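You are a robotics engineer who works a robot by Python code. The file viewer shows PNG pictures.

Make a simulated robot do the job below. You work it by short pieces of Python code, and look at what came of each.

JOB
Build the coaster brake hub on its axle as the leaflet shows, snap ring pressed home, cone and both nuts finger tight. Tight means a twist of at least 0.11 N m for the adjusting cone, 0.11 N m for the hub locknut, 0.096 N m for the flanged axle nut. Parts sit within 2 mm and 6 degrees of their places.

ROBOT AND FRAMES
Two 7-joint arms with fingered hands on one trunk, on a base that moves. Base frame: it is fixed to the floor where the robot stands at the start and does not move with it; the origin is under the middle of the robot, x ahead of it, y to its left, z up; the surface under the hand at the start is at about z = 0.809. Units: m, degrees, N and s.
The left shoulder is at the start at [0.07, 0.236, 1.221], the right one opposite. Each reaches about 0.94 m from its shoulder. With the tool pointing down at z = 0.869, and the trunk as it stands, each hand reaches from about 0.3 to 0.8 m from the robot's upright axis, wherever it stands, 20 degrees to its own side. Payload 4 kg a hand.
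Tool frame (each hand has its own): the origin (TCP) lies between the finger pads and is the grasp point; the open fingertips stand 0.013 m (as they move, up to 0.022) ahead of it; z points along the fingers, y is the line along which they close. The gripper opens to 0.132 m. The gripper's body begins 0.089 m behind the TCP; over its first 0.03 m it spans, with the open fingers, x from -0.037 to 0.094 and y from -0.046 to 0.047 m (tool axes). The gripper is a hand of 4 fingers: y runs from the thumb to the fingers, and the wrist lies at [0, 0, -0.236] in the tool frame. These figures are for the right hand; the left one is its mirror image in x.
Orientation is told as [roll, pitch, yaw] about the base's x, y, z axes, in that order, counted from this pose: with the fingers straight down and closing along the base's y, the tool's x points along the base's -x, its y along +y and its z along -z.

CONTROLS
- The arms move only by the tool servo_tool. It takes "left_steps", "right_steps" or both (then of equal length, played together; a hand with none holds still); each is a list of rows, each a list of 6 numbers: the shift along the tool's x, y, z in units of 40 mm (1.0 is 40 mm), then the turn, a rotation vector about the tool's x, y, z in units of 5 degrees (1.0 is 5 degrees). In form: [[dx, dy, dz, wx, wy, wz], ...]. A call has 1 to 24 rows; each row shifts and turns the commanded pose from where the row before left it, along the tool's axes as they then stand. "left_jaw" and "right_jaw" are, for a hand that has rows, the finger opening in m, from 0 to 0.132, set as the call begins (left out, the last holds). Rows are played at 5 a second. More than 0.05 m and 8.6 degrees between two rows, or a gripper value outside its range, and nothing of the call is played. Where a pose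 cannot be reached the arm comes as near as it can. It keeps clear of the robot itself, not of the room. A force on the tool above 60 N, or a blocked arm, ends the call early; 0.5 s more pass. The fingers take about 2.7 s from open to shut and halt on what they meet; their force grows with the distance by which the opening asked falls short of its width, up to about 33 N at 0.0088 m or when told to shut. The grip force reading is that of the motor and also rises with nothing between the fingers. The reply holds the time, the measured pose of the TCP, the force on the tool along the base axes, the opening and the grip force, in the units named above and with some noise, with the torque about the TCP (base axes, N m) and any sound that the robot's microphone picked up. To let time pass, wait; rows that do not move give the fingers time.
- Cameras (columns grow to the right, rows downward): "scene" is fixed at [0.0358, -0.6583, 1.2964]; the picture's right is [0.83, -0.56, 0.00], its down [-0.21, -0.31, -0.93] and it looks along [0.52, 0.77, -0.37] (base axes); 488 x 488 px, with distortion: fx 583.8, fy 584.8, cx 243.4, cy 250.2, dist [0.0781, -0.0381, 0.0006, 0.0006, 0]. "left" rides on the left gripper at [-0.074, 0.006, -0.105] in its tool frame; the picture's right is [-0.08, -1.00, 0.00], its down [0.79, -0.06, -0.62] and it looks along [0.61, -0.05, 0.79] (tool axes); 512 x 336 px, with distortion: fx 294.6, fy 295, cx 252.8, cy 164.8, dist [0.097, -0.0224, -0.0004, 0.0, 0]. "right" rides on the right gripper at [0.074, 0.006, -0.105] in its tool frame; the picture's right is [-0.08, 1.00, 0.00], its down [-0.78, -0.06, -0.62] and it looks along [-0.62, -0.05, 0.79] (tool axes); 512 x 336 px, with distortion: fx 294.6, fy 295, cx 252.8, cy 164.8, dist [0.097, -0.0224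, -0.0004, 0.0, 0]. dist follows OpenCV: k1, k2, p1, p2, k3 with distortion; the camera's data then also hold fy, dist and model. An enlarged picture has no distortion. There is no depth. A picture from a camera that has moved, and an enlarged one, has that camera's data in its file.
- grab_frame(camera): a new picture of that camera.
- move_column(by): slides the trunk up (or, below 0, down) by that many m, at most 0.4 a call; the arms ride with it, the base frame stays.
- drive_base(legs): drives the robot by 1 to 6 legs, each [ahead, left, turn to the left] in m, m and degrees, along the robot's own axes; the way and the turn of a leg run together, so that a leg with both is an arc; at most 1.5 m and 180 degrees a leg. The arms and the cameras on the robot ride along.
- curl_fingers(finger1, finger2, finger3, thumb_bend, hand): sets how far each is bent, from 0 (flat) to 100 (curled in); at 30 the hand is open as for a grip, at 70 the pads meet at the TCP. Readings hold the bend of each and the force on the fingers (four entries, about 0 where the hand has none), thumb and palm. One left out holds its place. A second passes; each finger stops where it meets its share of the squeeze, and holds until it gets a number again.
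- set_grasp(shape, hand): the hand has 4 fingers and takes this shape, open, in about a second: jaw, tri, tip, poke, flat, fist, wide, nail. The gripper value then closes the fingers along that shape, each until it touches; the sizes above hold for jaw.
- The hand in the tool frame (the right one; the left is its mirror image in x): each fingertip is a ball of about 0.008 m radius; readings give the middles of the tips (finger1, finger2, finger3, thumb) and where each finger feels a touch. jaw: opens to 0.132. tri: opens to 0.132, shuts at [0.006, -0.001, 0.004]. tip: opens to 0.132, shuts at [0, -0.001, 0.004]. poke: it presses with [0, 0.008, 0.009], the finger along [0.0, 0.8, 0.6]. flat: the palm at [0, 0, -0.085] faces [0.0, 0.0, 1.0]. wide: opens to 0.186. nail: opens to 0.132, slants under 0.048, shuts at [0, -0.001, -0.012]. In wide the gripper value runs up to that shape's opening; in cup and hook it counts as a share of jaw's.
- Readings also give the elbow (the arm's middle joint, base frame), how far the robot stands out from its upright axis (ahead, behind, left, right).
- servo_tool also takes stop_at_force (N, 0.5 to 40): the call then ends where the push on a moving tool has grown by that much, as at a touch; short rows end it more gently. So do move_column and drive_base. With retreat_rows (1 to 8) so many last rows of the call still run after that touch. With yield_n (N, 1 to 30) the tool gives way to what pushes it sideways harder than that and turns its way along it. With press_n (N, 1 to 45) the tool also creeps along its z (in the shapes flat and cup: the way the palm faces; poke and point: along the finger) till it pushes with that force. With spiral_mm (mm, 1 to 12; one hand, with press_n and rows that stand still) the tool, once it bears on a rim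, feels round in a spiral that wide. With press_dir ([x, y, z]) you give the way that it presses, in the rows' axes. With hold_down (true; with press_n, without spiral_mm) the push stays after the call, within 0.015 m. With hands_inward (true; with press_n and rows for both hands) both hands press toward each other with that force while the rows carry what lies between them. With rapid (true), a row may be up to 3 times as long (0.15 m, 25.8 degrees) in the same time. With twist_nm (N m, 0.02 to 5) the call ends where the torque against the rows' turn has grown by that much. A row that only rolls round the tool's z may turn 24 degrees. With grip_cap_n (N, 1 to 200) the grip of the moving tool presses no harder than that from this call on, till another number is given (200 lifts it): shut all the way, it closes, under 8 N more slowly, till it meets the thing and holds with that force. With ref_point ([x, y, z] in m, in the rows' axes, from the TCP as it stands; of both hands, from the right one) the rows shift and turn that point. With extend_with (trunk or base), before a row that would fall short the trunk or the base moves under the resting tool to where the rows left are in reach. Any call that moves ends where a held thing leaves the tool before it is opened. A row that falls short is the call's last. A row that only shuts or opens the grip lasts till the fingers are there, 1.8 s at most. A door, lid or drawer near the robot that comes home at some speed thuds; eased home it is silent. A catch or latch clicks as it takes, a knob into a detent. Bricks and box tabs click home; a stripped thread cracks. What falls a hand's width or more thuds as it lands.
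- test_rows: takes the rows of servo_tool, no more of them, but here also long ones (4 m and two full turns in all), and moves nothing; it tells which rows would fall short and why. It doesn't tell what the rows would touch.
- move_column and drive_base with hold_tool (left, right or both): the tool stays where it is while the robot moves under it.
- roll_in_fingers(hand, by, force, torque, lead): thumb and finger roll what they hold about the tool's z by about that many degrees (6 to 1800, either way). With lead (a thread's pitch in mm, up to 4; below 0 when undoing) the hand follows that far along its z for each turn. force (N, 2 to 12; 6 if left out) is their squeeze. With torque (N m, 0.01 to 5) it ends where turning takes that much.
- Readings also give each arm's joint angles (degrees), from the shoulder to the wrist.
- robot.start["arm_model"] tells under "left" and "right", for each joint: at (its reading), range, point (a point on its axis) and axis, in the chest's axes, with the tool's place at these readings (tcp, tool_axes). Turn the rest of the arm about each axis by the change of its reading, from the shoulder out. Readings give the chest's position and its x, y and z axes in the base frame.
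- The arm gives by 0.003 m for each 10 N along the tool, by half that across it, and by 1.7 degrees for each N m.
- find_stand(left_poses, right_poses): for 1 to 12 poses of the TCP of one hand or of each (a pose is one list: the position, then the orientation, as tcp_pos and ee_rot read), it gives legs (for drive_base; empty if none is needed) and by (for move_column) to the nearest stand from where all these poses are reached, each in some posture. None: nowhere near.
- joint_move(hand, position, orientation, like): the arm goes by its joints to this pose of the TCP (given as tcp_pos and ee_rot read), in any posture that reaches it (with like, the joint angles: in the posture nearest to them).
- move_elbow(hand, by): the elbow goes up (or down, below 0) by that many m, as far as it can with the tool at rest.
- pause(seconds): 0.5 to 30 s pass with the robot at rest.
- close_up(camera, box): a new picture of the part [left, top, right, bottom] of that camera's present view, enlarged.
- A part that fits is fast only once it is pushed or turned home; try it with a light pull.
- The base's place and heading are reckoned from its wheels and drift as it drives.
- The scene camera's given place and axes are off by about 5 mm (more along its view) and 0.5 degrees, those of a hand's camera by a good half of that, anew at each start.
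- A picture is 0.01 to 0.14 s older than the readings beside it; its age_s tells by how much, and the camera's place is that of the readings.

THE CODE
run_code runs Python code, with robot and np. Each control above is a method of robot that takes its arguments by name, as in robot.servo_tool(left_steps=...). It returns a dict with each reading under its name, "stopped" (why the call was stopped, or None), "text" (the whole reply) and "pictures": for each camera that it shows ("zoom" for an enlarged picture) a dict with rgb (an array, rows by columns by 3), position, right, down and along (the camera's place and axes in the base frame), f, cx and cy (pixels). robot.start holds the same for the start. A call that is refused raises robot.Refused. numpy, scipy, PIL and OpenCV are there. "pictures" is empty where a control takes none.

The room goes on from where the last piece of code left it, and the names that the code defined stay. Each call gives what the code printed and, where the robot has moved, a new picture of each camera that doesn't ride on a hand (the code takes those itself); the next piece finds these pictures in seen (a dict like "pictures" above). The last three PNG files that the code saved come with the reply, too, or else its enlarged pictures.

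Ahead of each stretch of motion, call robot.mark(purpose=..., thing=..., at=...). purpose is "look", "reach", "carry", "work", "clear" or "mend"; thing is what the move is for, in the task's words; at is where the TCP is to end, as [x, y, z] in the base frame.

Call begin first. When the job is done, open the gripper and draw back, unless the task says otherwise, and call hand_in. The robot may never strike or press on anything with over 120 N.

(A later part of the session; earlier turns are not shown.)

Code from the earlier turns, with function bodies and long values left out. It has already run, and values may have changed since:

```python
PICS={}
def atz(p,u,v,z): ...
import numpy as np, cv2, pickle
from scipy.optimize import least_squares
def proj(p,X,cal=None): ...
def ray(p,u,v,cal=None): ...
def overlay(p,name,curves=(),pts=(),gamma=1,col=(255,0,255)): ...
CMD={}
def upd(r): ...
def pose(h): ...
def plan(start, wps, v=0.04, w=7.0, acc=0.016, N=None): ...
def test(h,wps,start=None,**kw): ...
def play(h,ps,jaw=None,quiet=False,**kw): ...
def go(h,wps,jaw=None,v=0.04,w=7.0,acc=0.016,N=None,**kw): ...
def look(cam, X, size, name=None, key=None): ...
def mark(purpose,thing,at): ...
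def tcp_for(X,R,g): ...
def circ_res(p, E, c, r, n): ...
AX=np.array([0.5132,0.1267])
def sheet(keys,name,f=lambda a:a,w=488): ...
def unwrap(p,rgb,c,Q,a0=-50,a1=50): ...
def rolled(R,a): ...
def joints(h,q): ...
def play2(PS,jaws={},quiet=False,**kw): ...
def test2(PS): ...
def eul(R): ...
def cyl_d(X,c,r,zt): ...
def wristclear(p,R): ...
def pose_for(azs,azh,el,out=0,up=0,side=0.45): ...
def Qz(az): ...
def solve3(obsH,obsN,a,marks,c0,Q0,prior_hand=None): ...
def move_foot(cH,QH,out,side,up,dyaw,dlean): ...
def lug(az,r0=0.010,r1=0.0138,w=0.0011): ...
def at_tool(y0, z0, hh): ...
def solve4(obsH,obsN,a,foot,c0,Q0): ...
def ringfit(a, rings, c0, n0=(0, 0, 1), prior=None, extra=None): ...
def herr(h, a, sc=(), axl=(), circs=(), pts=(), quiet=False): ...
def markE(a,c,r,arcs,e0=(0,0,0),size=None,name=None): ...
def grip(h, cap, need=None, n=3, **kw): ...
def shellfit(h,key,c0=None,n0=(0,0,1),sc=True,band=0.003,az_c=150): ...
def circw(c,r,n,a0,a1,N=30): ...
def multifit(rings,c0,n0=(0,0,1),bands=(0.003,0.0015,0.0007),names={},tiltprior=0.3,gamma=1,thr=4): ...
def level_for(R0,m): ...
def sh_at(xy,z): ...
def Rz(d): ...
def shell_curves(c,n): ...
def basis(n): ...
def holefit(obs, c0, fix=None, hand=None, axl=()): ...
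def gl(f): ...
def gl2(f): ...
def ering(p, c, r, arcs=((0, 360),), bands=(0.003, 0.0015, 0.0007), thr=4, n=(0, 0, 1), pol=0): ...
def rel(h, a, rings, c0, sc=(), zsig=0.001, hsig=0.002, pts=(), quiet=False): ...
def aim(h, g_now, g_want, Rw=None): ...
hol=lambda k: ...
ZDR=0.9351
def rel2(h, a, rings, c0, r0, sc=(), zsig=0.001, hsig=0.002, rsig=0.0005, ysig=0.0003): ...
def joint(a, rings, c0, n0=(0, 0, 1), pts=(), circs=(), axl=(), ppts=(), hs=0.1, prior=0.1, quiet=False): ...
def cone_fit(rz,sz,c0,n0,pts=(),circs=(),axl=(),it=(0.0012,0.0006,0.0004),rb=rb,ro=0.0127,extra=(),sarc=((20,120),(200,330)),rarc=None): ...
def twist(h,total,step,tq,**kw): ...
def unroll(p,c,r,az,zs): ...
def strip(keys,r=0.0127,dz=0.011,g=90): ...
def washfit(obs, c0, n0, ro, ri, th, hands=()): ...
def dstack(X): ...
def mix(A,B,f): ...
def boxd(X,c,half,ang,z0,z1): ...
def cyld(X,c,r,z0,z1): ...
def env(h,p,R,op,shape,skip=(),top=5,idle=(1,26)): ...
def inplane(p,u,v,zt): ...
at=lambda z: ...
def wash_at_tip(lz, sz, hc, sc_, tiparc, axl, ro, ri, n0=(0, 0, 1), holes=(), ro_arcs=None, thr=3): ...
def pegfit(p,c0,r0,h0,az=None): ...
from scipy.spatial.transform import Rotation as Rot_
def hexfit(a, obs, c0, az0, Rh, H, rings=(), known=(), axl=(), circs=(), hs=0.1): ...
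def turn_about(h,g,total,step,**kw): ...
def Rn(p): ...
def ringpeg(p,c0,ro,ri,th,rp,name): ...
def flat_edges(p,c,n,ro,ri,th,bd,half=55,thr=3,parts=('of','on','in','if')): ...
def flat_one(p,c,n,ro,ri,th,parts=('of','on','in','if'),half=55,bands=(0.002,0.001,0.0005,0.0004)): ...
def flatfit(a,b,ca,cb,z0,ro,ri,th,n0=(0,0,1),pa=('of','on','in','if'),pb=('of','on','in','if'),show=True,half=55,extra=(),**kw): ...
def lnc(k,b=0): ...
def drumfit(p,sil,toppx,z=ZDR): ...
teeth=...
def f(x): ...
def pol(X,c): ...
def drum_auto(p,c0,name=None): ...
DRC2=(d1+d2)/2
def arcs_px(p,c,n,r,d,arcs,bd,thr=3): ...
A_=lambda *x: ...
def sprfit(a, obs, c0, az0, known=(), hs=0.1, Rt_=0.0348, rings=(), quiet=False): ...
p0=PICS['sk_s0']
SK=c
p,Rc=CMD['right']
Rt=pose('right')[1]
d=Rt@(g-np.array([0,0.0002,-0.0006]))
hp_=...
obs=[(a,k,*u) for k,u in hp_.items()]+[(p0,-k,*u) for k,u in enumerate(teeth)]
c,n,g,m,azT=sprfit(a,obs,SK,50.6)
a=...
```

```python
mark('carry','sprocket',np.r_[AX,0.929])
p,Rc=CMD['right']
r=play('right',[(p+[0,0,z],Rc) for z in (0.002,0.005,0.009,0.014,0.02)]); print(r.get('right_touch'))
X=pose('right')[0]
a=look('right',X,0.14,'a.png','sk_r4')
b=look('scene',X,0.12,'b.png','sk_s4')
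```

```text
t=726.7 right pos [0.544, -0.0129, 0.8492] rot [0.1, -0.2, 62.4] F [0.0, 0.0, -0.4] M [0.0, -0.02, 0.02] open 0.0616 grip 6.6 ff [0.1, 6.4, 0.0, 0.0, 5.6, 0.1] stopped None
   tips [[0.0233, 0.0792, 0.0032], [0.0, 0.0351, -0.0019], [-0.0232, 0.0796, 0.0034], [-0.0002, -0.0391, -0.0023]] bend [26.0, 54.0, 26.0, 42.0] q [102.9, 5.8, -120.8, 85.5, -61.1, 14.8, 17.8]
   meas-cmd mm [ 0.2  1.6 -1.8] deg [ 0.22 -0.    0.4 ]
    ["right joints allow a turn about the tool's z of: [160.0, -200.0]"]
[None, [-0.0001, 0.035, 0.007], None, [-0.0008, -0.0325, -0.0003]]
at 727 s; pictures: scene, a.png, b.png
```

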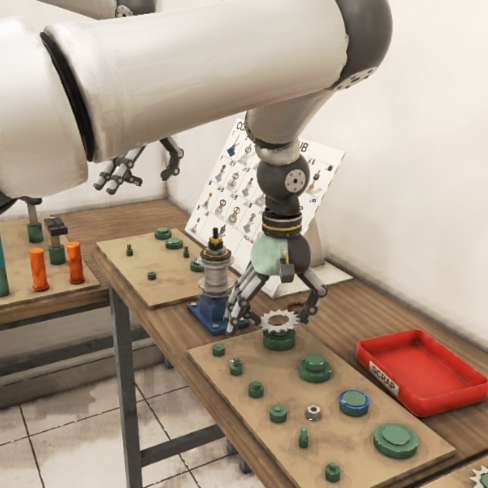

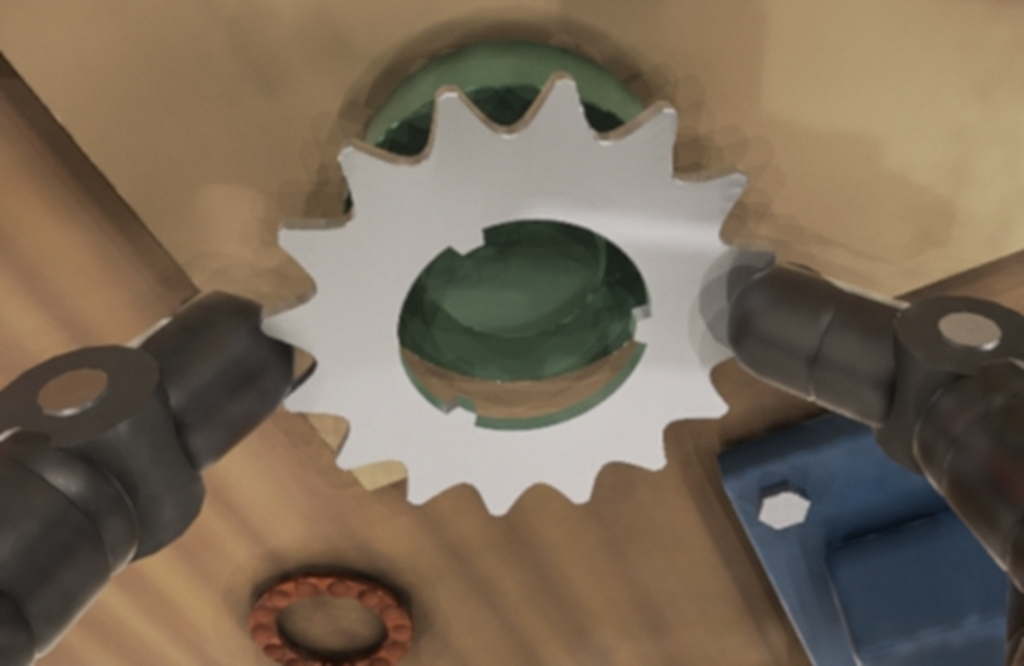

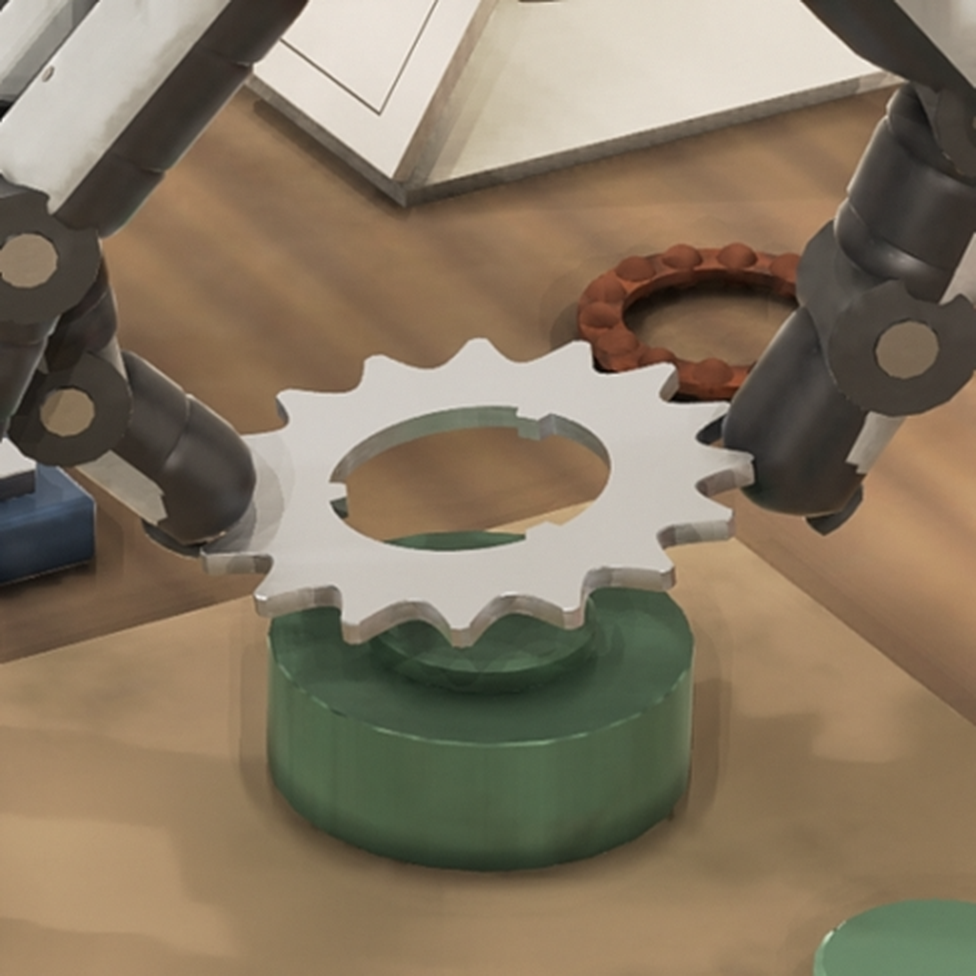

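```python
import cv2
def track(p,q,pts,w=14,s=30):
    # follow picture points from p to q by template matching (same size pictures, coordinates as shown)
    def big_(x): 
        im=x['rgb']; k=x['scale']; return cv2.resize(im,None,fx=k,fy=k,interpolation=cv2.INTER_CUBIC).astype(np.float32)
    A,B=big_(p),big_(q); out=[]
    for u,v in pts:
        u=int(u);v=int(v); T_=A[v-w:v+w+1,u-w:u+w+1]; Sx=B[v-w-s:v+w+s+1,u-w-s:u+w+s+1]
        M=cv2.matchTemplate(Sx,T_,cv2.TM_SQDIFF); j,i=np.unravel_index(M.argmin(),M.shape); out.append((u+i-s,v+j-s))
    return np.array(out,float)
a=PICS['sk_r4']; b=PICS['sk_s4']
hp_={8:(563,79),9:(448,93),10:(344,153),11:(279,234),12:(262,322),13:(283,402),14:(339,465),15:(414,504),0:(498,515),1:(583,502),2:(661,467),3:(725,412),5:(773,258),6:(743,179),7:(667,108)}
sp_={0:(481,339),15:(582,341),14:(669,366),12:(752,456),11:(733,517),10:(672,570),9:(573,609),8:(460,629),7:(352,625),6:(259,597),5:(204,553),2:(280,393),1:(374,356)}
obs=[(a,k,*u) for k,u in hp_.items()]+[(b,k,*u) for k,u in sp_.items()]
c,n,gK,mK,azT=sprfit(a,obs,pose('right')[0],50.6)
q,Rt=a['tcp']; e=a['dp'][3:]
for nm,u,y in (('thumb',(801,438),-0.040),('finger',(191,477),0.037)):
    o,d=ray(b,*u); P0=q+e; nx=Rt[:,0]; X=o+d*((P0-o)@nx)/(d@nx); print(nm,(Rt.T@(X-P0)*1000).round(1),'above top plane',round((X-c)@n*1000,1))
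r=robot.pause(seconds=1); upd(r); print(r.get('right_touch'))
a2=look('right',X_:=q,0.14,'a.png','sk_r5')
t_=track(a,a2,list(hp_.values())); print((t_-np.array(list(hp_.values()))).T)
```

```text
c [ 0.5421 -0.0118  0.8503] n [-0.115  0.05   0.992] tilt 7.2 az 51.05 hand [-0.4  0.2  1. ] in tool [-0.1  1.7 -0.1] [ 0.005  0.127 -0.992] R [-0.01] max 0.49
thumb [ -0.  -39.6  -3.3] above top plane -2.1
finger [-0.  36.3 -2.6] above top plane 6.8
[None, [0.0003, 0.0352, 0.0065], None, [-0.0005, -0.0322, -0.0011]]
[[ -6.  -7. -11. -12. -10. -11. -10.  -8.  -6.  -5.  -3.  -2. -25. -25.  -5.]
 [ -4.  -1.  -2.  -5.   3.   5.   6.   6.   7.   7.   6.   4.  14. -19. -13.]]
at 728 s; pictures: scene, a.png
```

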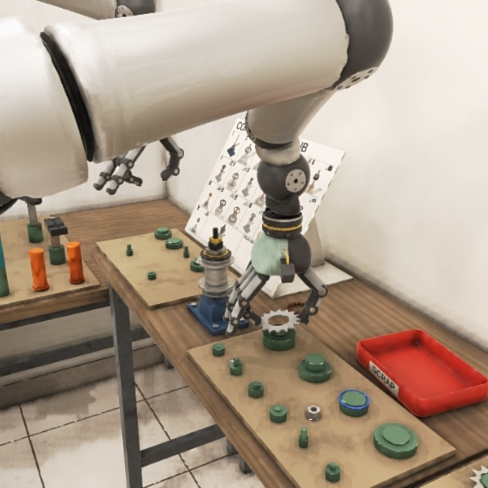

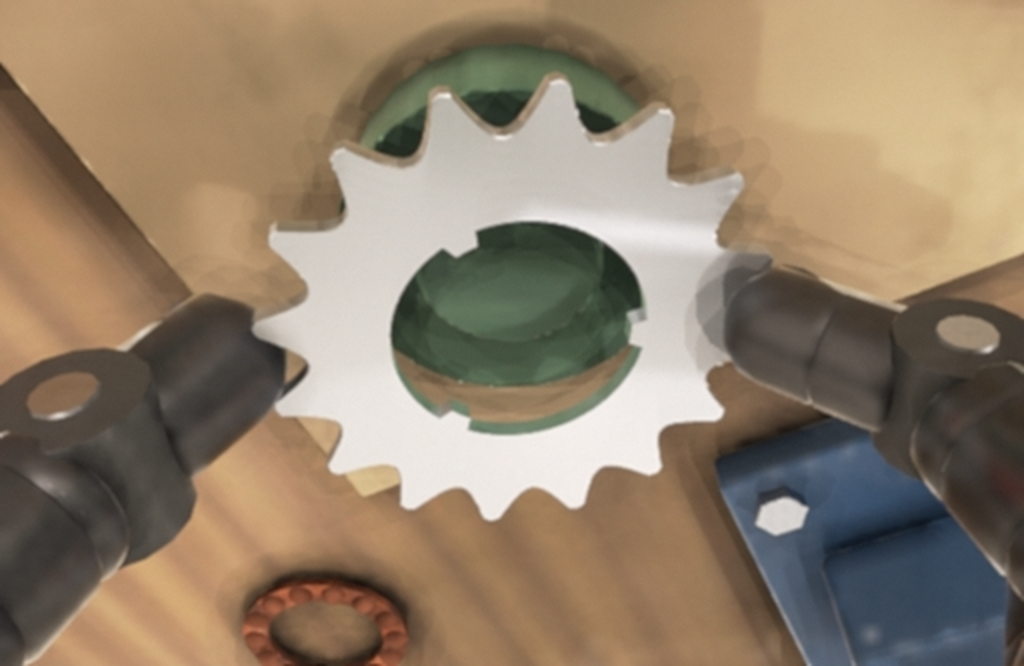

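```python
a2=PICS['sk_r5']
hp2={8:(556,80),9:(441,95),10:(336,155),11:(270,236),12:(253,326),13:(274,407),14:(330,470),15:(406,509),0:(492,520),1:(578,508),2:(657,472),3:(722,416),5:(770,259),6:(740,179),7:(663,109)}
print('before'); sprfit(a,[(a,k,*u) for k,u in hp_.items()],c,51,hs=10)
print('after'); sprfit(a2,[(a2,k,*u) for k,u in hp2.items()],c,51,hs=10)
# slots now
b=look('scene',np.r_[AX,0.934],0.06,'b.png','dr_s1'); l=look('left',np.r_[AX,0.934],0.07,'c.png','hub_l1')
```

```text
before
c [ 0.5427 -0.0119  0.8489] n [-0.114  0.037  0.993] tilt 6.9 az 51.16 hand [-0. -0.  0.] in tool [-0.3  1.6  0.3] [ 0.017  0.119 -0.993] R [-0.] max 0.51
after
c [ 0.543  -0.0128  0.8507] n [-0.113  0.038  0.993] tilt 6.8 az 51.24 hand [-0. -0.  0.] in tool [-0.2  1.6  0. ] [ 0.015  0.119 -0.993] R [-0.] max 0.45
at 728 s; pictures: b.png, c.png
```

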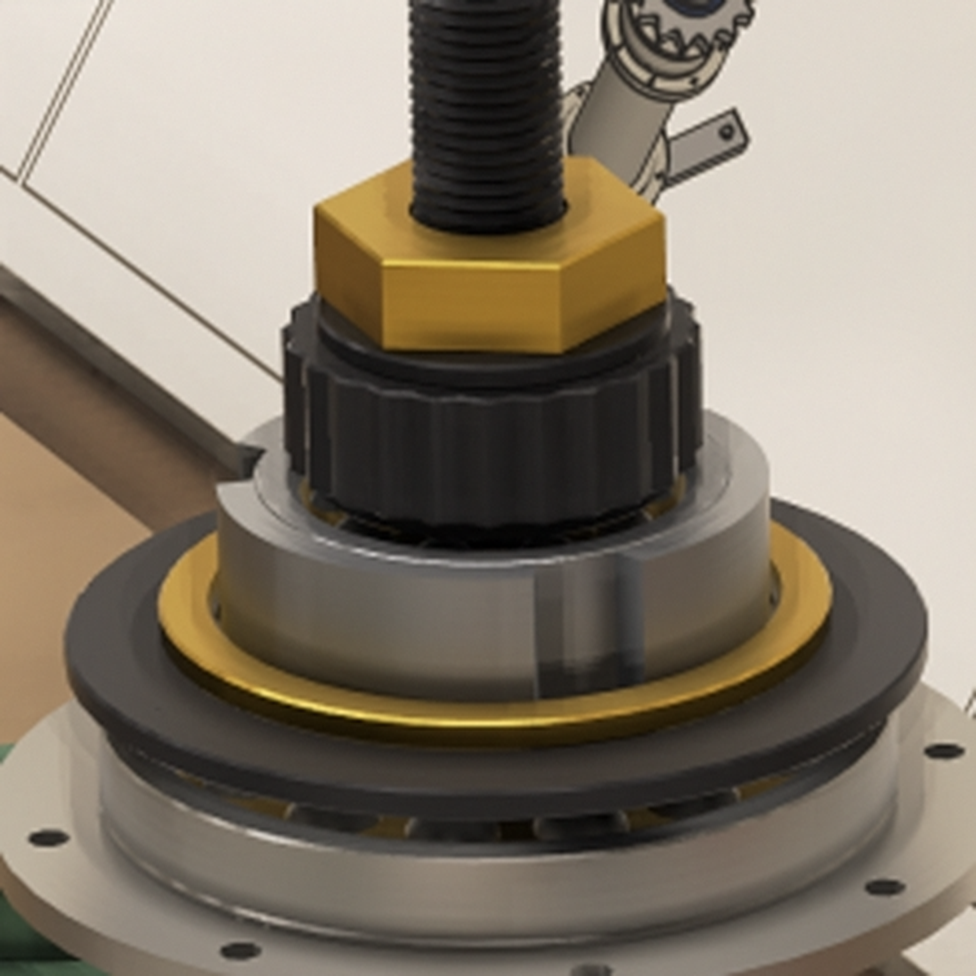

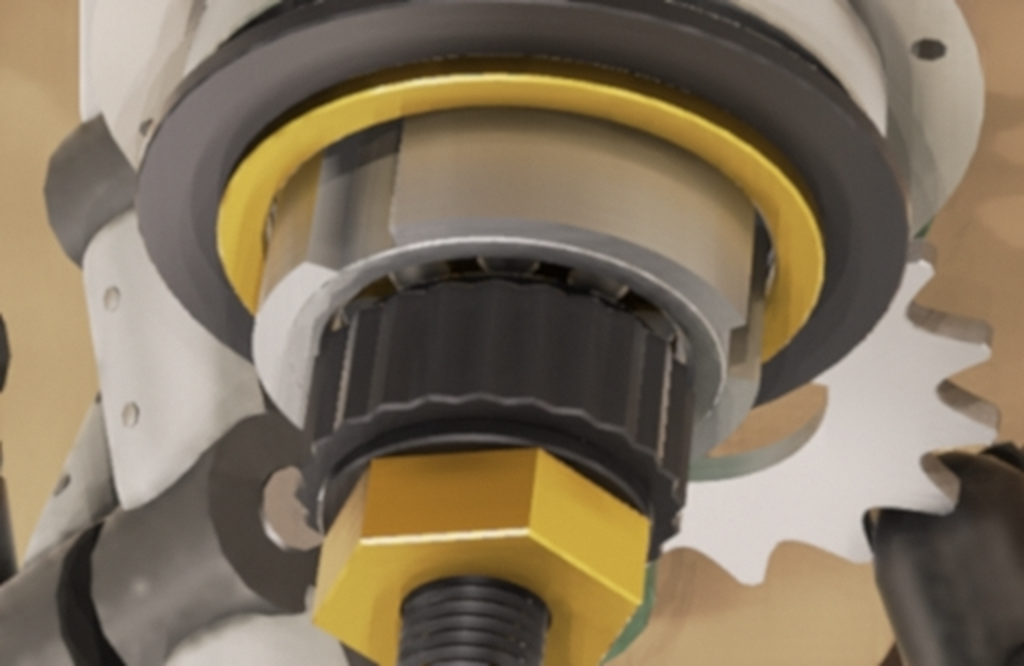

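```python
b=PICS['dr_s1']; l=PICS['hub_l1']
DRC2=drum_auto(b,DRC2)
d2=drumfit(b,[((217,510),-1),((219,580),-1),((769,500),1),((771,570),1)],[(218,497),(250,528),(310,554),(400,572),(470,577),(534,575),(642,558),(710,535),(755,505)])
DRC2=(DRC2+d2)/2
def on_cyl(p,u,v,c,r):
    o,d=ray(p,u,v); A=d[:2]@d[:2]; B=2*d[:2]@(o[:2]-c); C=(o[:2]-c)@(o[:2]-c)-r*r; t=(-B-np.sqrt(B*B-4*A*C))/(2*A); X=o+t*d
    return round(float(np.degrees(np.arctan2(X[1]-c[1],X[0]-c[0]))%360),1),round(float(X[2]),4)
print([on_cyl(b,*u,DRC2,0.01715) for u in ((534,580),(538,690),(641,565),(644,670))],[pol(atz(b,*u,ZDR),DRC2) for u in ((217,483),(237,446))])
l['dp']=np.zeros(6)
print([(k,proj(l,lnc(k)).round()) for k in range(6)])
e=herr('left',l,pts=[(lnc(4),361,541),(lnc(3),529,531),(lnc(2),643,598),(lnc(5),313,622),(lnc(4,1),372,461),(lnc(3,1),538,449)])
print([on_cyl(l,*u,DRC2,0.01715) for u in ((403,125),(392,215),(322,160),(308,250),(754,215),(746,315))])
```

```text
drum auto [-0.23 -0.21] 57
drum [ 0.04  0.2  -0.03] 0.06
[(246.9, 0.9349), (247.2, 0.9276), (270.4, 0.9348), (270.6, 0.9278)] [(17.1, 150.3), (16.9, 129.1)]
[(0, array([427., 677.])), (1, array([589., 667.])), (2, array([644., 588.])), (3, array([532., 515.])), (4, array([364., 525.])), (5, array([314., 607.]))]
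hand err [-0.2  1.9 -0. ] res [] 0.37
[(126.8, 0.9269), (126.1, 0.9338), (150.8, 0.9269), (150.4, 0.9338), (29.7, 0.9262), (29.7, 0.9338)]
at 728 s; pictures: none, as the robot has not moved
```

```python
def frame_for(h,m,t0_tool,az_want):
    # commanded rotation that makes the part level with its marked direction at az_want
    m=np.array(m)/np.linalg.norm(m); t=t0_tool-m*(t0_tool@m); t/=np.linalg.norm(t); Ft=np.array([t,np.cross(m,t),m]).T
    w=np.array([np.cos(np.radians(az_want)),np.sin(np.radians(az_want)),0]); Fw=np.array([w,np.cross([0,0,1.],w),[0,0,1.]]).T
    Ra=Fw@Ft.T; return Ra@pose(h)[1].T@CMD[h][1],Ra
Rt=pose('right')[1]
mK=np.array([0.012,0.122,-0.9925]); gK=np.array([-0.0002,0.0016,0.0001])
t0=Rt.T@np.array([np.cos(np.radians(51.15)),np.sin(np.radians(51.15)),0])
Rk,Ra=frame_for('right',mK,t0,44.9)
pt=tcp_for(np.r_[DRC2,0.953],Ra,gK)+[0,-0.0015,0.001]
p,Rc=CMD['right']
W=[(np.r_[p[0],p[1]+0.005,0.94],mix(Rc,Rk,0.6),0.04),(np.r_[pt[0]+0.015,pt[1]-0.075,0.997],Rk,0.03),(np.r_[pt[:2],0.995],Rk,0.010),(pt,Rk)]
print(test('right',W)['text'][:30])
ps=plan(CMD['right'],W,v=0.022,acc=0.006); print(len(ps))
print(sorted((env('right',q,Rq,0.062,'tip',top=1,idle=(26,),skip=('sprocket',))[0],i) for i,(q,Rq) in enumerate(ps))[:4])
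print([round(float(min(dstack(q+0.035*np.array([np.cos(t),np.sin(t),0])-[0,0,0.003]) for t in np.linspace(0,6.28,32)))*1000) for q,_ in ps])
```

```text
every row is in reach
right fingertips at the last pose, as now bent (base frame): [[0.437, 0.15, 0.96], [0.485, 0.145, 0.959], [0.462, 0.188, 0.959], [0.547, 0.103, 0.95]]
every row is in reach
right fi
17
[((16.8, 'driver', 'th'), 16), ((18.7, 'driver', 'th'), 15), ((22.5, 'bwpeg', 'idle26'), 0), ((22.5, 'cone', 'th'), 14)]
[77, 77, 76, 74, 70, 65, 62, 60, 46, 32, 23, 24, 31, 29, 28, 22, 20]
at 728 s; pictures: scene
```

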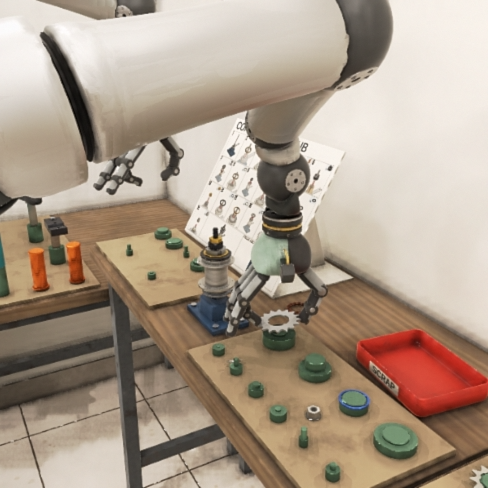

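```python
W[-1]=(pt+[0,0,0.004],Rk)
r=go('right',W,v=0.022,acc=0.006); print(r.get('right_touch'))
a=look('right',np.r_[AX,0.952],0.125,'a.png','sk_r6')
b=look('scene',np.r_[AX,0.948],0.10,'b.png','sk_s6')
l=look('left',np.r_[AX,0.945],0.12,'c.png','sk_l6')
```

```text
t=731.3 right pos [0.5157, 0.1257, 0.9565] rot [7.1, 0.9, 56.0] F [-0.7, -0.7, -1.1] M [0.0, 0.01, -0.04] open 0.0616 grip 6.9 ff [0.1, 6.2, 0.0, 0.1, 5.5, 0.1] stopped None
   tips [[0.0233, 0.0792, 0.0032], [0.0, 0.0351, -0.0019], [-0.0232, 0.0796, 0.0034], [-0.0002, -0.0391, -0.0023]] bend [26.0, 54.0, 26.0, 42.0] q [111.3, -11.6, -114.6, 69.5, -66.8, 35.9, 27.5]
   meas-cmd mm [ 1.4  1.6 -1.4] deg [0.14 0.14 0.32]
    ["right joints allow a turn about the tool's z of: [150.0, -140.0]"]
[None, [0.0004, 0.0353, 0.0073], None, [0.0001, -0.0324, -0.0005]]
at 731 s; pictures: scene, a.png, b.png, c.png
```

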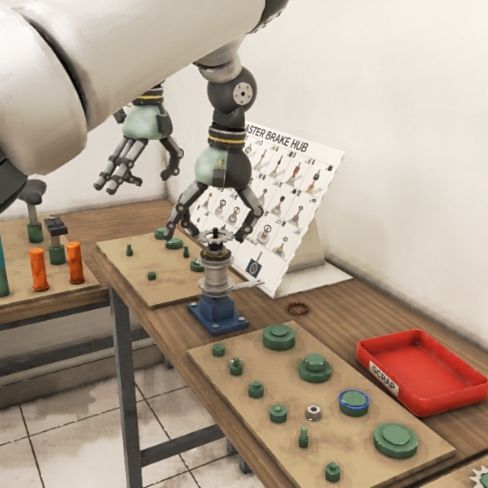

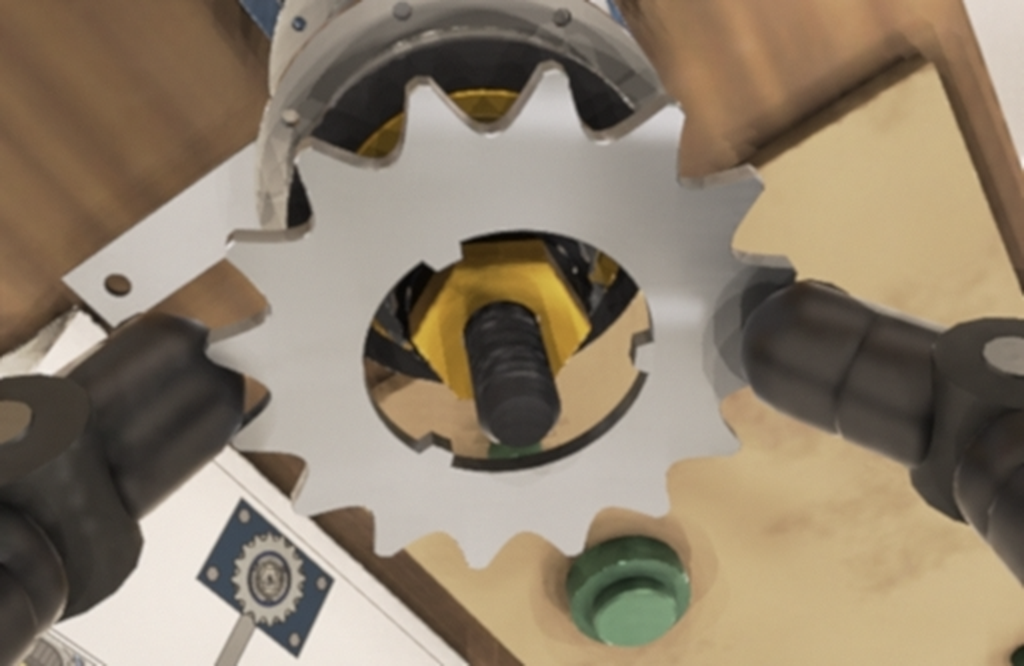

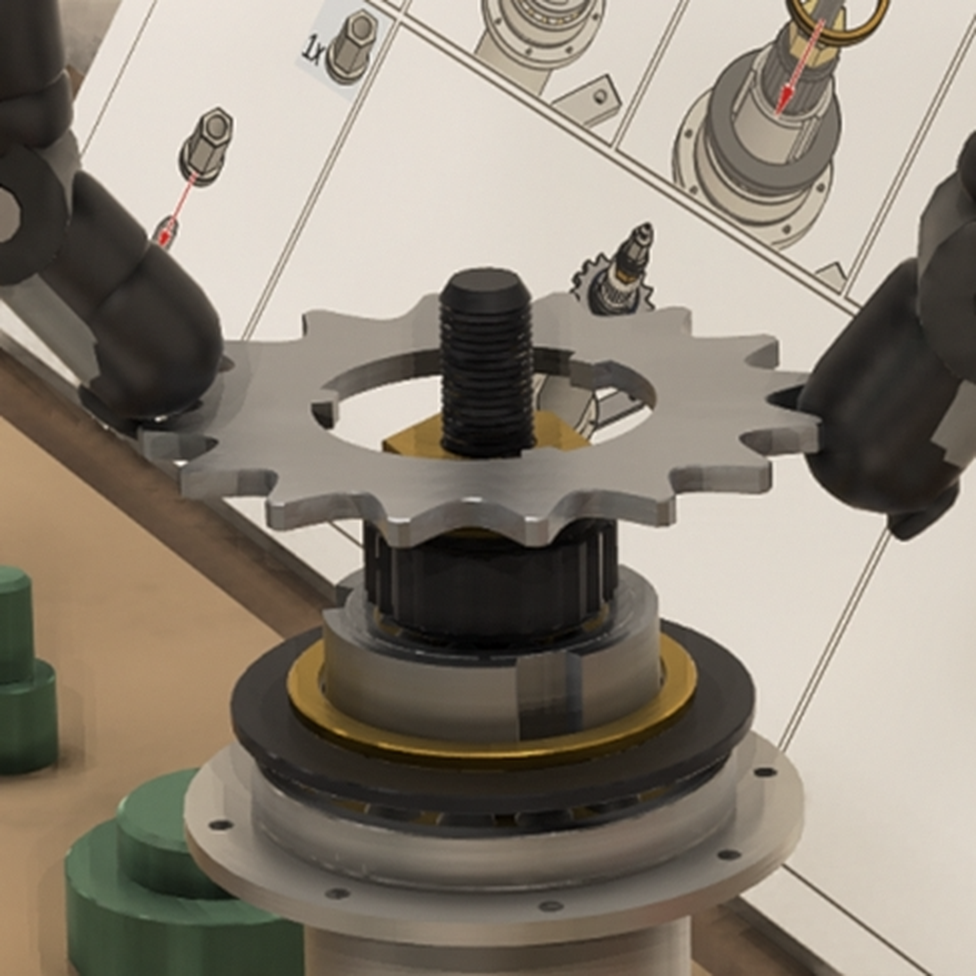

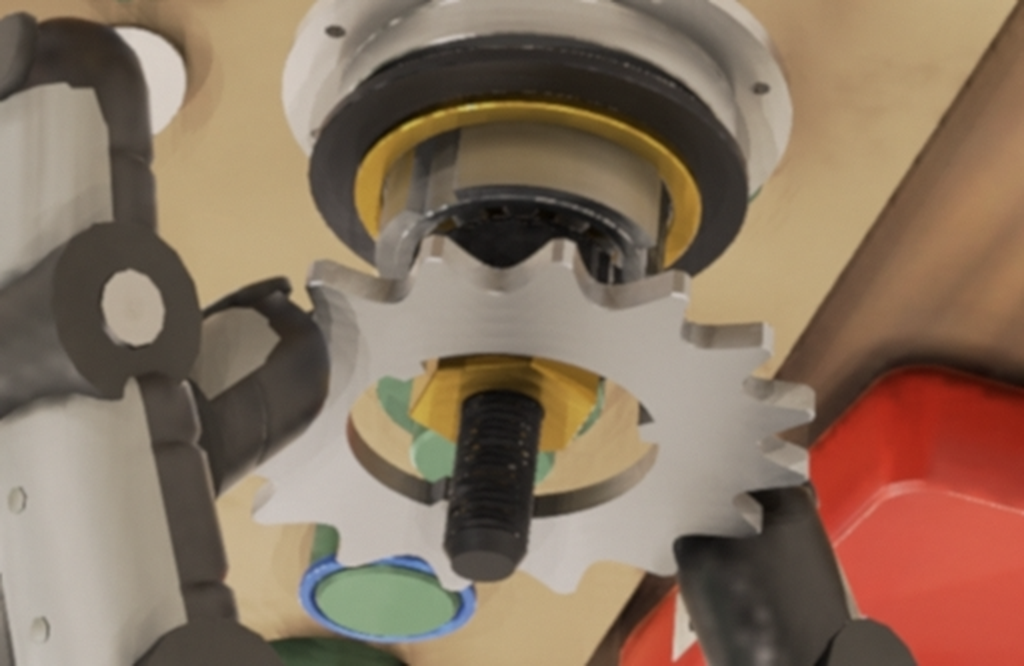

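```python
a=PICS['sk_r6']; b=PICS['sk_s6']; l=PICS['sk_l6']; a['dp']=np.zeros(6)
print([(k,proj(a,hol(k)).round()) for k in range(8)]); print([(k,proj(a,lnc(k)).round()) for k in range(6)])
l['dp']=np.zeros(6); print([(k,proj(l,hol(k)).round()) for k in range(8)]); print([(k,proj(l,lnc(k)).round()) for k in range(6)])
hp_={8:(553,68),9:(419,83),10:(303,150),11:(228,243),12:(207,350),13:(231,443),14:(297,511),15:(383,555),0:(478,567),1:(573,554),2:(663,513),3:(738,447),5:(793,274),6:(759,177),7:(675,107)}
sp_={8:(396,523),9:(539,520),10:(665,499),11:(763,461),12:(818,421),7:(276,504),6:(183,472),5:(141,432),2:(309,314),15:(683,310),14:(772,337)}
obs=[(a,k,*u) for k,u in hp_.items()]+[(b,k,*u) for k,u in sp_.items()]
c,n,g,m,azT=sprfit(a,obs,np.r_[AX,0.957],44.9,known=[(lnc(1),412,333),(lnc(4),590,328)])
print('to drum',(DRC2-c[:2])*1000,'top over drum',(c[2]-ZDR)*1000)
def teeth_at(c,n,az):
    M=Rot_.align_vectors([n],[[0,0,1]])[0].as_matrix(); return [c+M@np.array([np.cos(np.radians(az+22.5*k)),np.sin(np.radians(az+22.5*k)),0])*0.0348 for k in range(16)]
l['dp']=PICS['hub_l1']['dp']+np.r_[0,0,0,PICS['hub_l1']['tcp'][0]-l['tcp'][0]]
overlay(l,'o1.png',[circw(c,0.0176,n,0,360,40)],pts=teeth_at(c,n,azT)+[lnc(k) for k in range(6)]+[hol(k) for k in range(8)])
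```

```text
[(0, array([407., 341.])), (1, array([540., 338.])), (2, array([643., 254.])), (3, array([663., 122.])), (4, array([570.,  13.])), (5, array([410.,   9.])), (6, array([299., 119.])), (7, array([306., 257.]))]
[(0, array([467., 268.])), (1, array([423., 340.])), (2, array([470., 399.])), (3, array([555., 393.])), (4, array([601., 328.])), (5, array([560., 262.]))]
[(0, array([759.,  78.])), (1, array([654., -14.])), (2, array([471., -37.])), (3, array([332.,  25.])), (4, array([320., 129.])), (5, array([431., 211.])), (6, array([596., 231.])), (7, array([730., 178.]))]
[(0, array([475., 447.])), (1, array([568., 441.])), (2, array([599., 396.])), (3, array([535., 354.])), (4, array([439., 360.])), (5, array([411., 407.]))]
c [0.5134 0.1279 0.9566] n [-0.003  0.018  1.   ] tilt 1.1 az 44.52 hand [-0.9  1.4 -0.3] in tool [ 0.1  1.6 -0.1] [ 0.002  0.136 -0.991] R [-0.01] max 0.49
to drum [-0.3205 -1.2287] top over drum 21.460139334784856
at 731 s; pictures: o1.png
```

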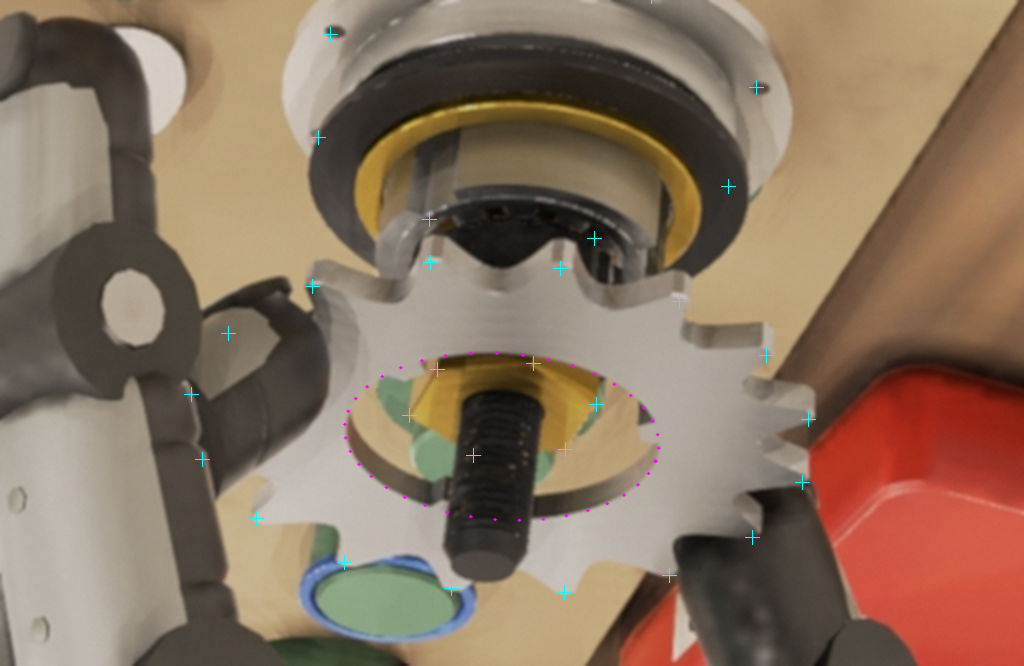

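```python
p,Rc=CMD['right']; Rt=pose('right')[1]
Rk2=Rz(0.3)@Rot_.from_rotvec([0.016,0.003,0]).as_matrix()@Rc
d=np.array([-0.0003,-0.0011,-0.0176])
r=play('right',[(p+np.r_[d[:2]*min(1,f*2),d[2]*f],mix(Rc,Rk2,min(1,f*2))) for f in (0.12,0.35,0.6,0.8,0.93,1)])
a=look('right',np.r_[AX,0.939],0.115,'a.png','sk_r7')
b=look('scene',np.r_[AX,0.938],0.09,'b.png','sk_s7')
l=look('left',np.r_[AX,0.938],0.11,'c.png','sk_l7')
```

```text
t=732.8 right pos [0.5135, 0.1246, 0.9384] rot [7.5, 0.1, 56.0] F [0.4, -0.6, -0.8] M [-0.02, -0.03, -0.02] open 0.0616 grip 6.8 ff [0.1, 6.1, 0.0, 0.1, 5.6, 0.0] stopped None
   tips [[0.0233, 0.0792, 0.0032], [0.0, 0.0351, -0.0019], [-0.0232, 0.0796, 0.0034], [-0.0002, -0.0391, -0.0023]] bend [26.0, 54.0, 26.0, 42.0] q [109.2, -10.2, -114.5, 71.2, -65.3, 33.3, 28.2]
   meas-cmd mm [-0.5  1.6 -1.9] deg [ 0.11 -0.15  0.01]
    ["right joints allow a turn about the tool's z of: [150.0, -150.0]"]
at 733 s; pictures: scene, a.png, b.png, c.png
```

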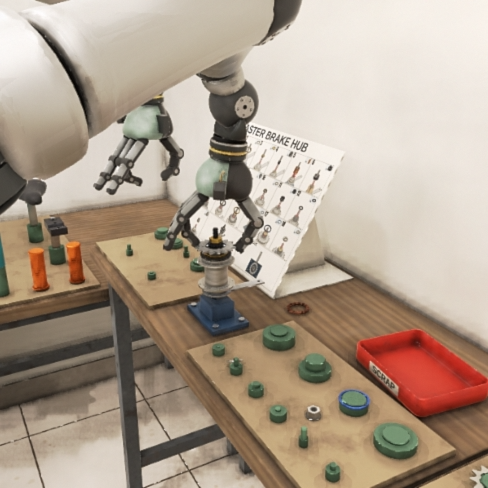

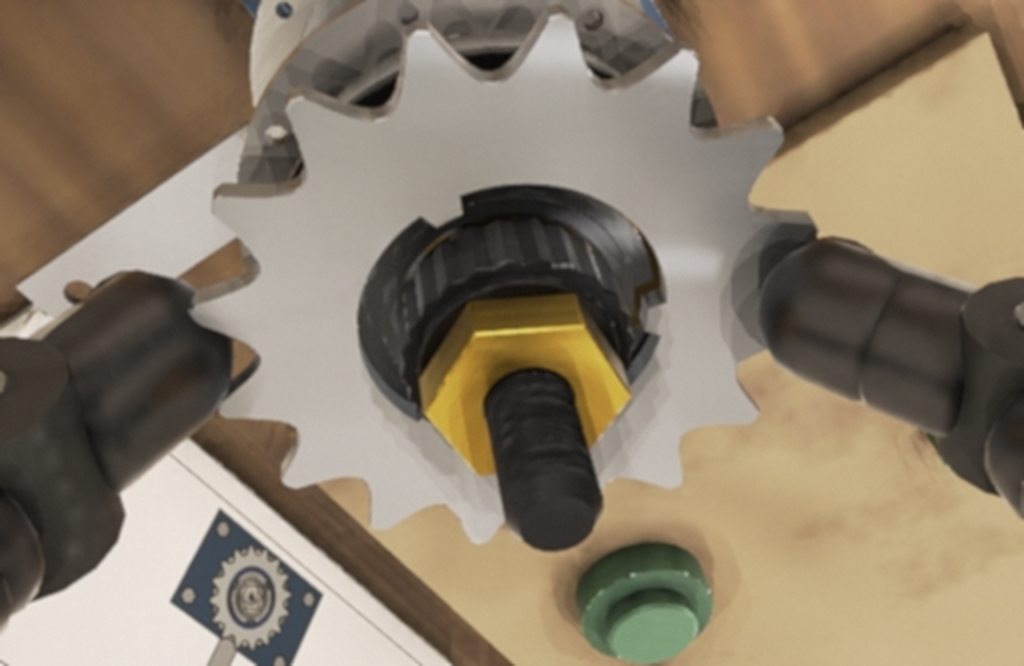

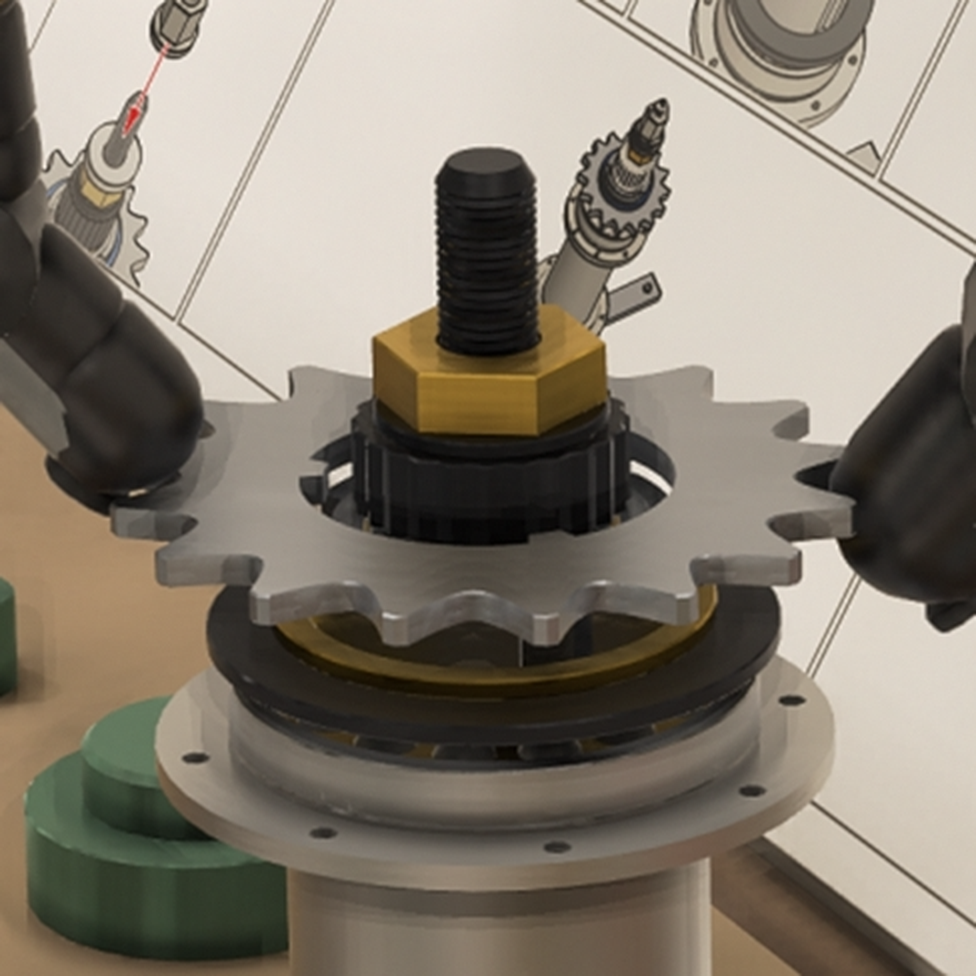

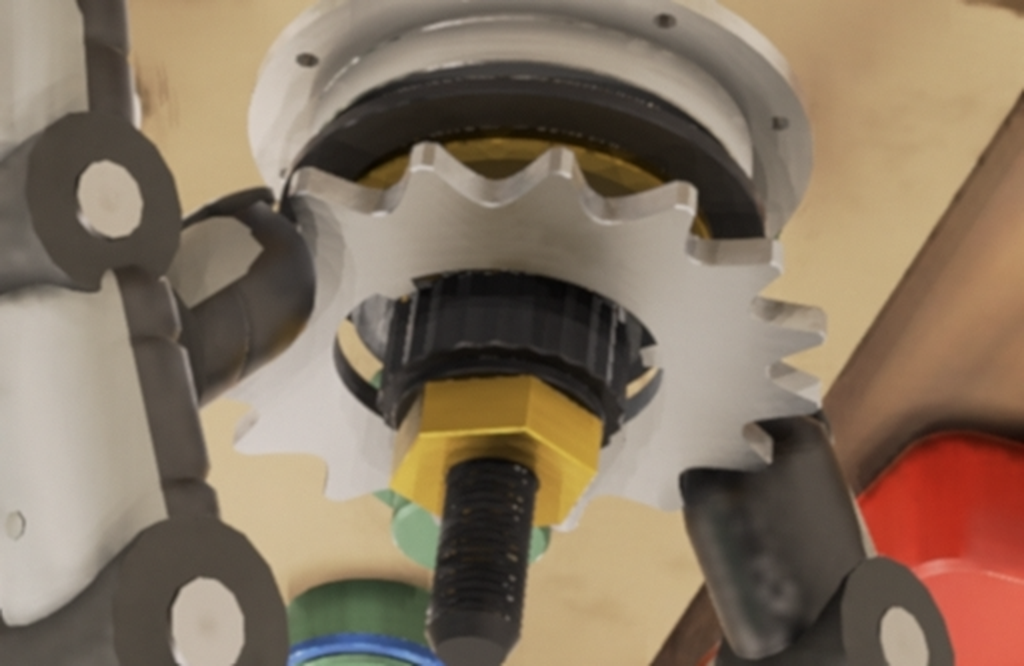

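```python
a=PICS['sk_r7']; b=PICS['sk_s7']; l=PICS['sk_l7']
hp_={8:(560,21),9:(419,36),10:(294,105),11:(214,205),12:(192,314),13:(218,410),14:(285,483),15:(377,528),0:(479,542),2:(675,486),3:(757,417),5:(814,233),6:(779,127),7:(690,57)}
sp_={8:(394,616),9:(546,615),10:(687,595),11:(795,556),12:(850,509),7:(260,595),6:(160,556),5:(114,508),2:(296,367),15:(704,367),14:(800,402)}
obs=[(a,k,*u) for k,u in hp_.items()]+[(b,k,*u) for k,u in sp_.items()]
c,n,g,m,azT=sprfit(a,obs,np.r_[AX,0.939],44.9,known=[(lnc(0),473,332),(lnc(5),584,323),(lnc(1),424,413),(lnc(4),632,396),(lnc(2),478,474),(hol(4),593,19),(hol(6),276,133)])
print('to drum',(DRC2-c[:2])*1000,'top over drum',(c[2]-ZDR)*1000)
l['dp']=np.zeros(6)
e=herr('left',l,pts=[(lnc(4),419,433),(lnc(3),527,427),(lnc(2),599,470),(lnc(5),391,486),(lnc(4,1),426,381),(lnc(3,1),532,374)])
overlay(l,'o1.png',[circw(c,0.0176,n,0,360,40)],pts=teeth_at(c,n,azT)+[hol(k) for k in range(4)])
overlay(a,'o2.png',[circw(c,0.0176,n,0,360,60),circw(np.r_[DRC2,ZDR],0.01715,(0,0,1),0,360,60)],gamma=0.5)
```

```text
c [0.5125 0.1262 0.9392] n [0.003 0.001 1.   ] tilt 0.2 az 44.56 hand [-0.   0.3  0.8] in tool [-0.5  1.6  0.2] [-0.001  0.129 -0.992] R [0.03] max 0.71
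to drum [0.648  0.4893] top over drum 4.090590999073718
hand err [ 0.1  0.4 -0.8] res [] 0.31
at 733 s; pictures: o1.png, o2.png
```

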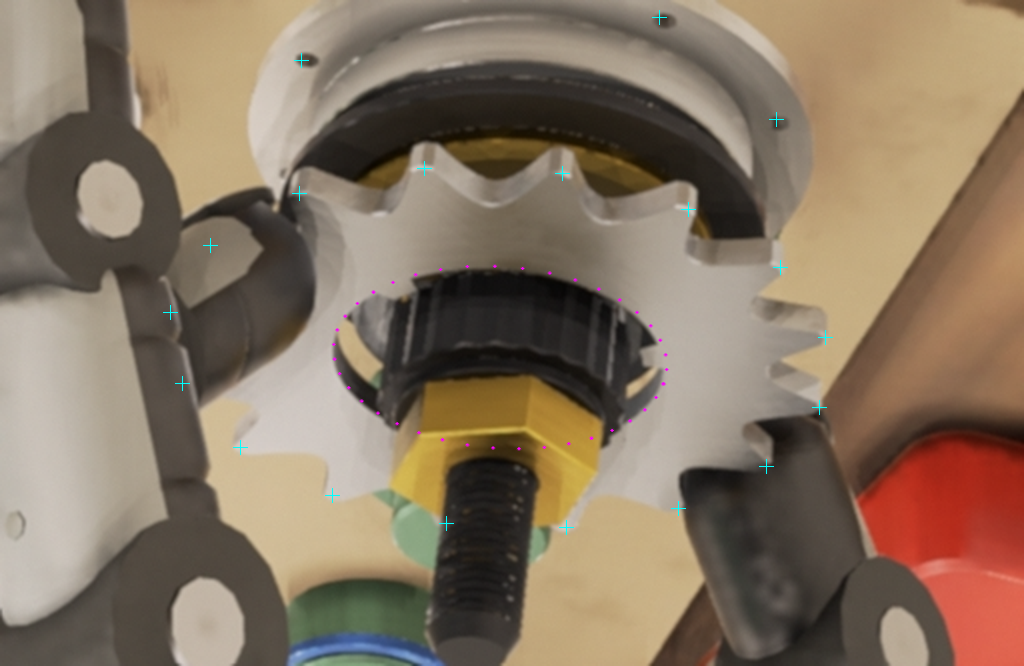

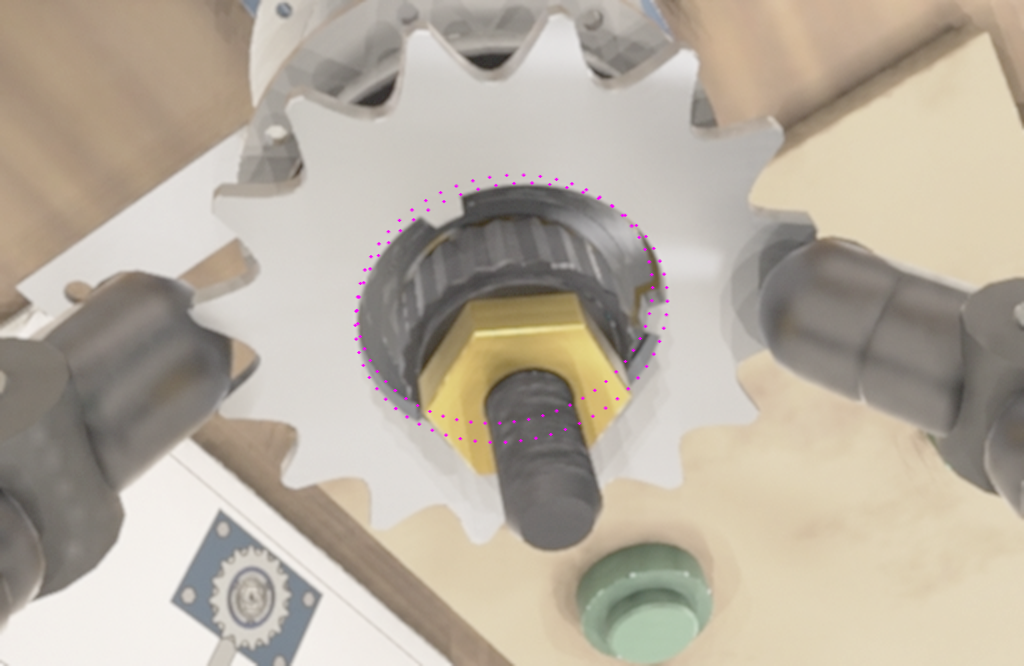

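```python
p,Rc=CMD['right']; d=np.array([0.00045,0.00035,0])
r=play('right',[(p+d+[0,0,-z],Rc) for z in (0.0005,0.0012,0.002,0.003,0.004,0.005,0.006)],stop_at_force=1.6); print(r.get('right_touch'))
a=look('right',np.r_[AX,0.936],0.115,'a.png','sk_r8')
b=look('scene',np.r_[AX,0.936],0.09,'b.png','sk_s8')
l=look('left',np.r_[AX,0.936],0.11,'c.png','sk_l8')
```

```text
t=734.7 right pos [0.515, 0.1235, 0.9341] rot [7.5, 0.1, 56.0] F [0.4, 0.5, -0.1] M [0.01, 0.0, 0.04] open 0.0616 grip 6.9 ff [0.1, 6.0, 0.1, 0.1, 5.4, 0.0] stopped None
   tips [[0.0233, 0.0792, 0.0032], [0.0001, 0.0364, -0.0021], [-0.0232, 0.0796, 0.0034], [-0.0002, -0.0391, -0.0023]] bend [26.0, 54.0, 26.0, 42.0] q [108.5, -10.4, -114.9, 70.8, -64.9, 32.8, 28.0]
   meas-cmd mm [ 0.5  0.1 -0.2] deg [ 0.11 -0.15  0.01]
    ["right joints allow a turn about the tool's z of: [150.0, -140.0]"]
[None, [-0.0004, 0.0345, 0.0075], None, [-0.0002, -0.0318, -0.0017]]
at 735 s; pictures: scene, a.png, b.png, c.png
```

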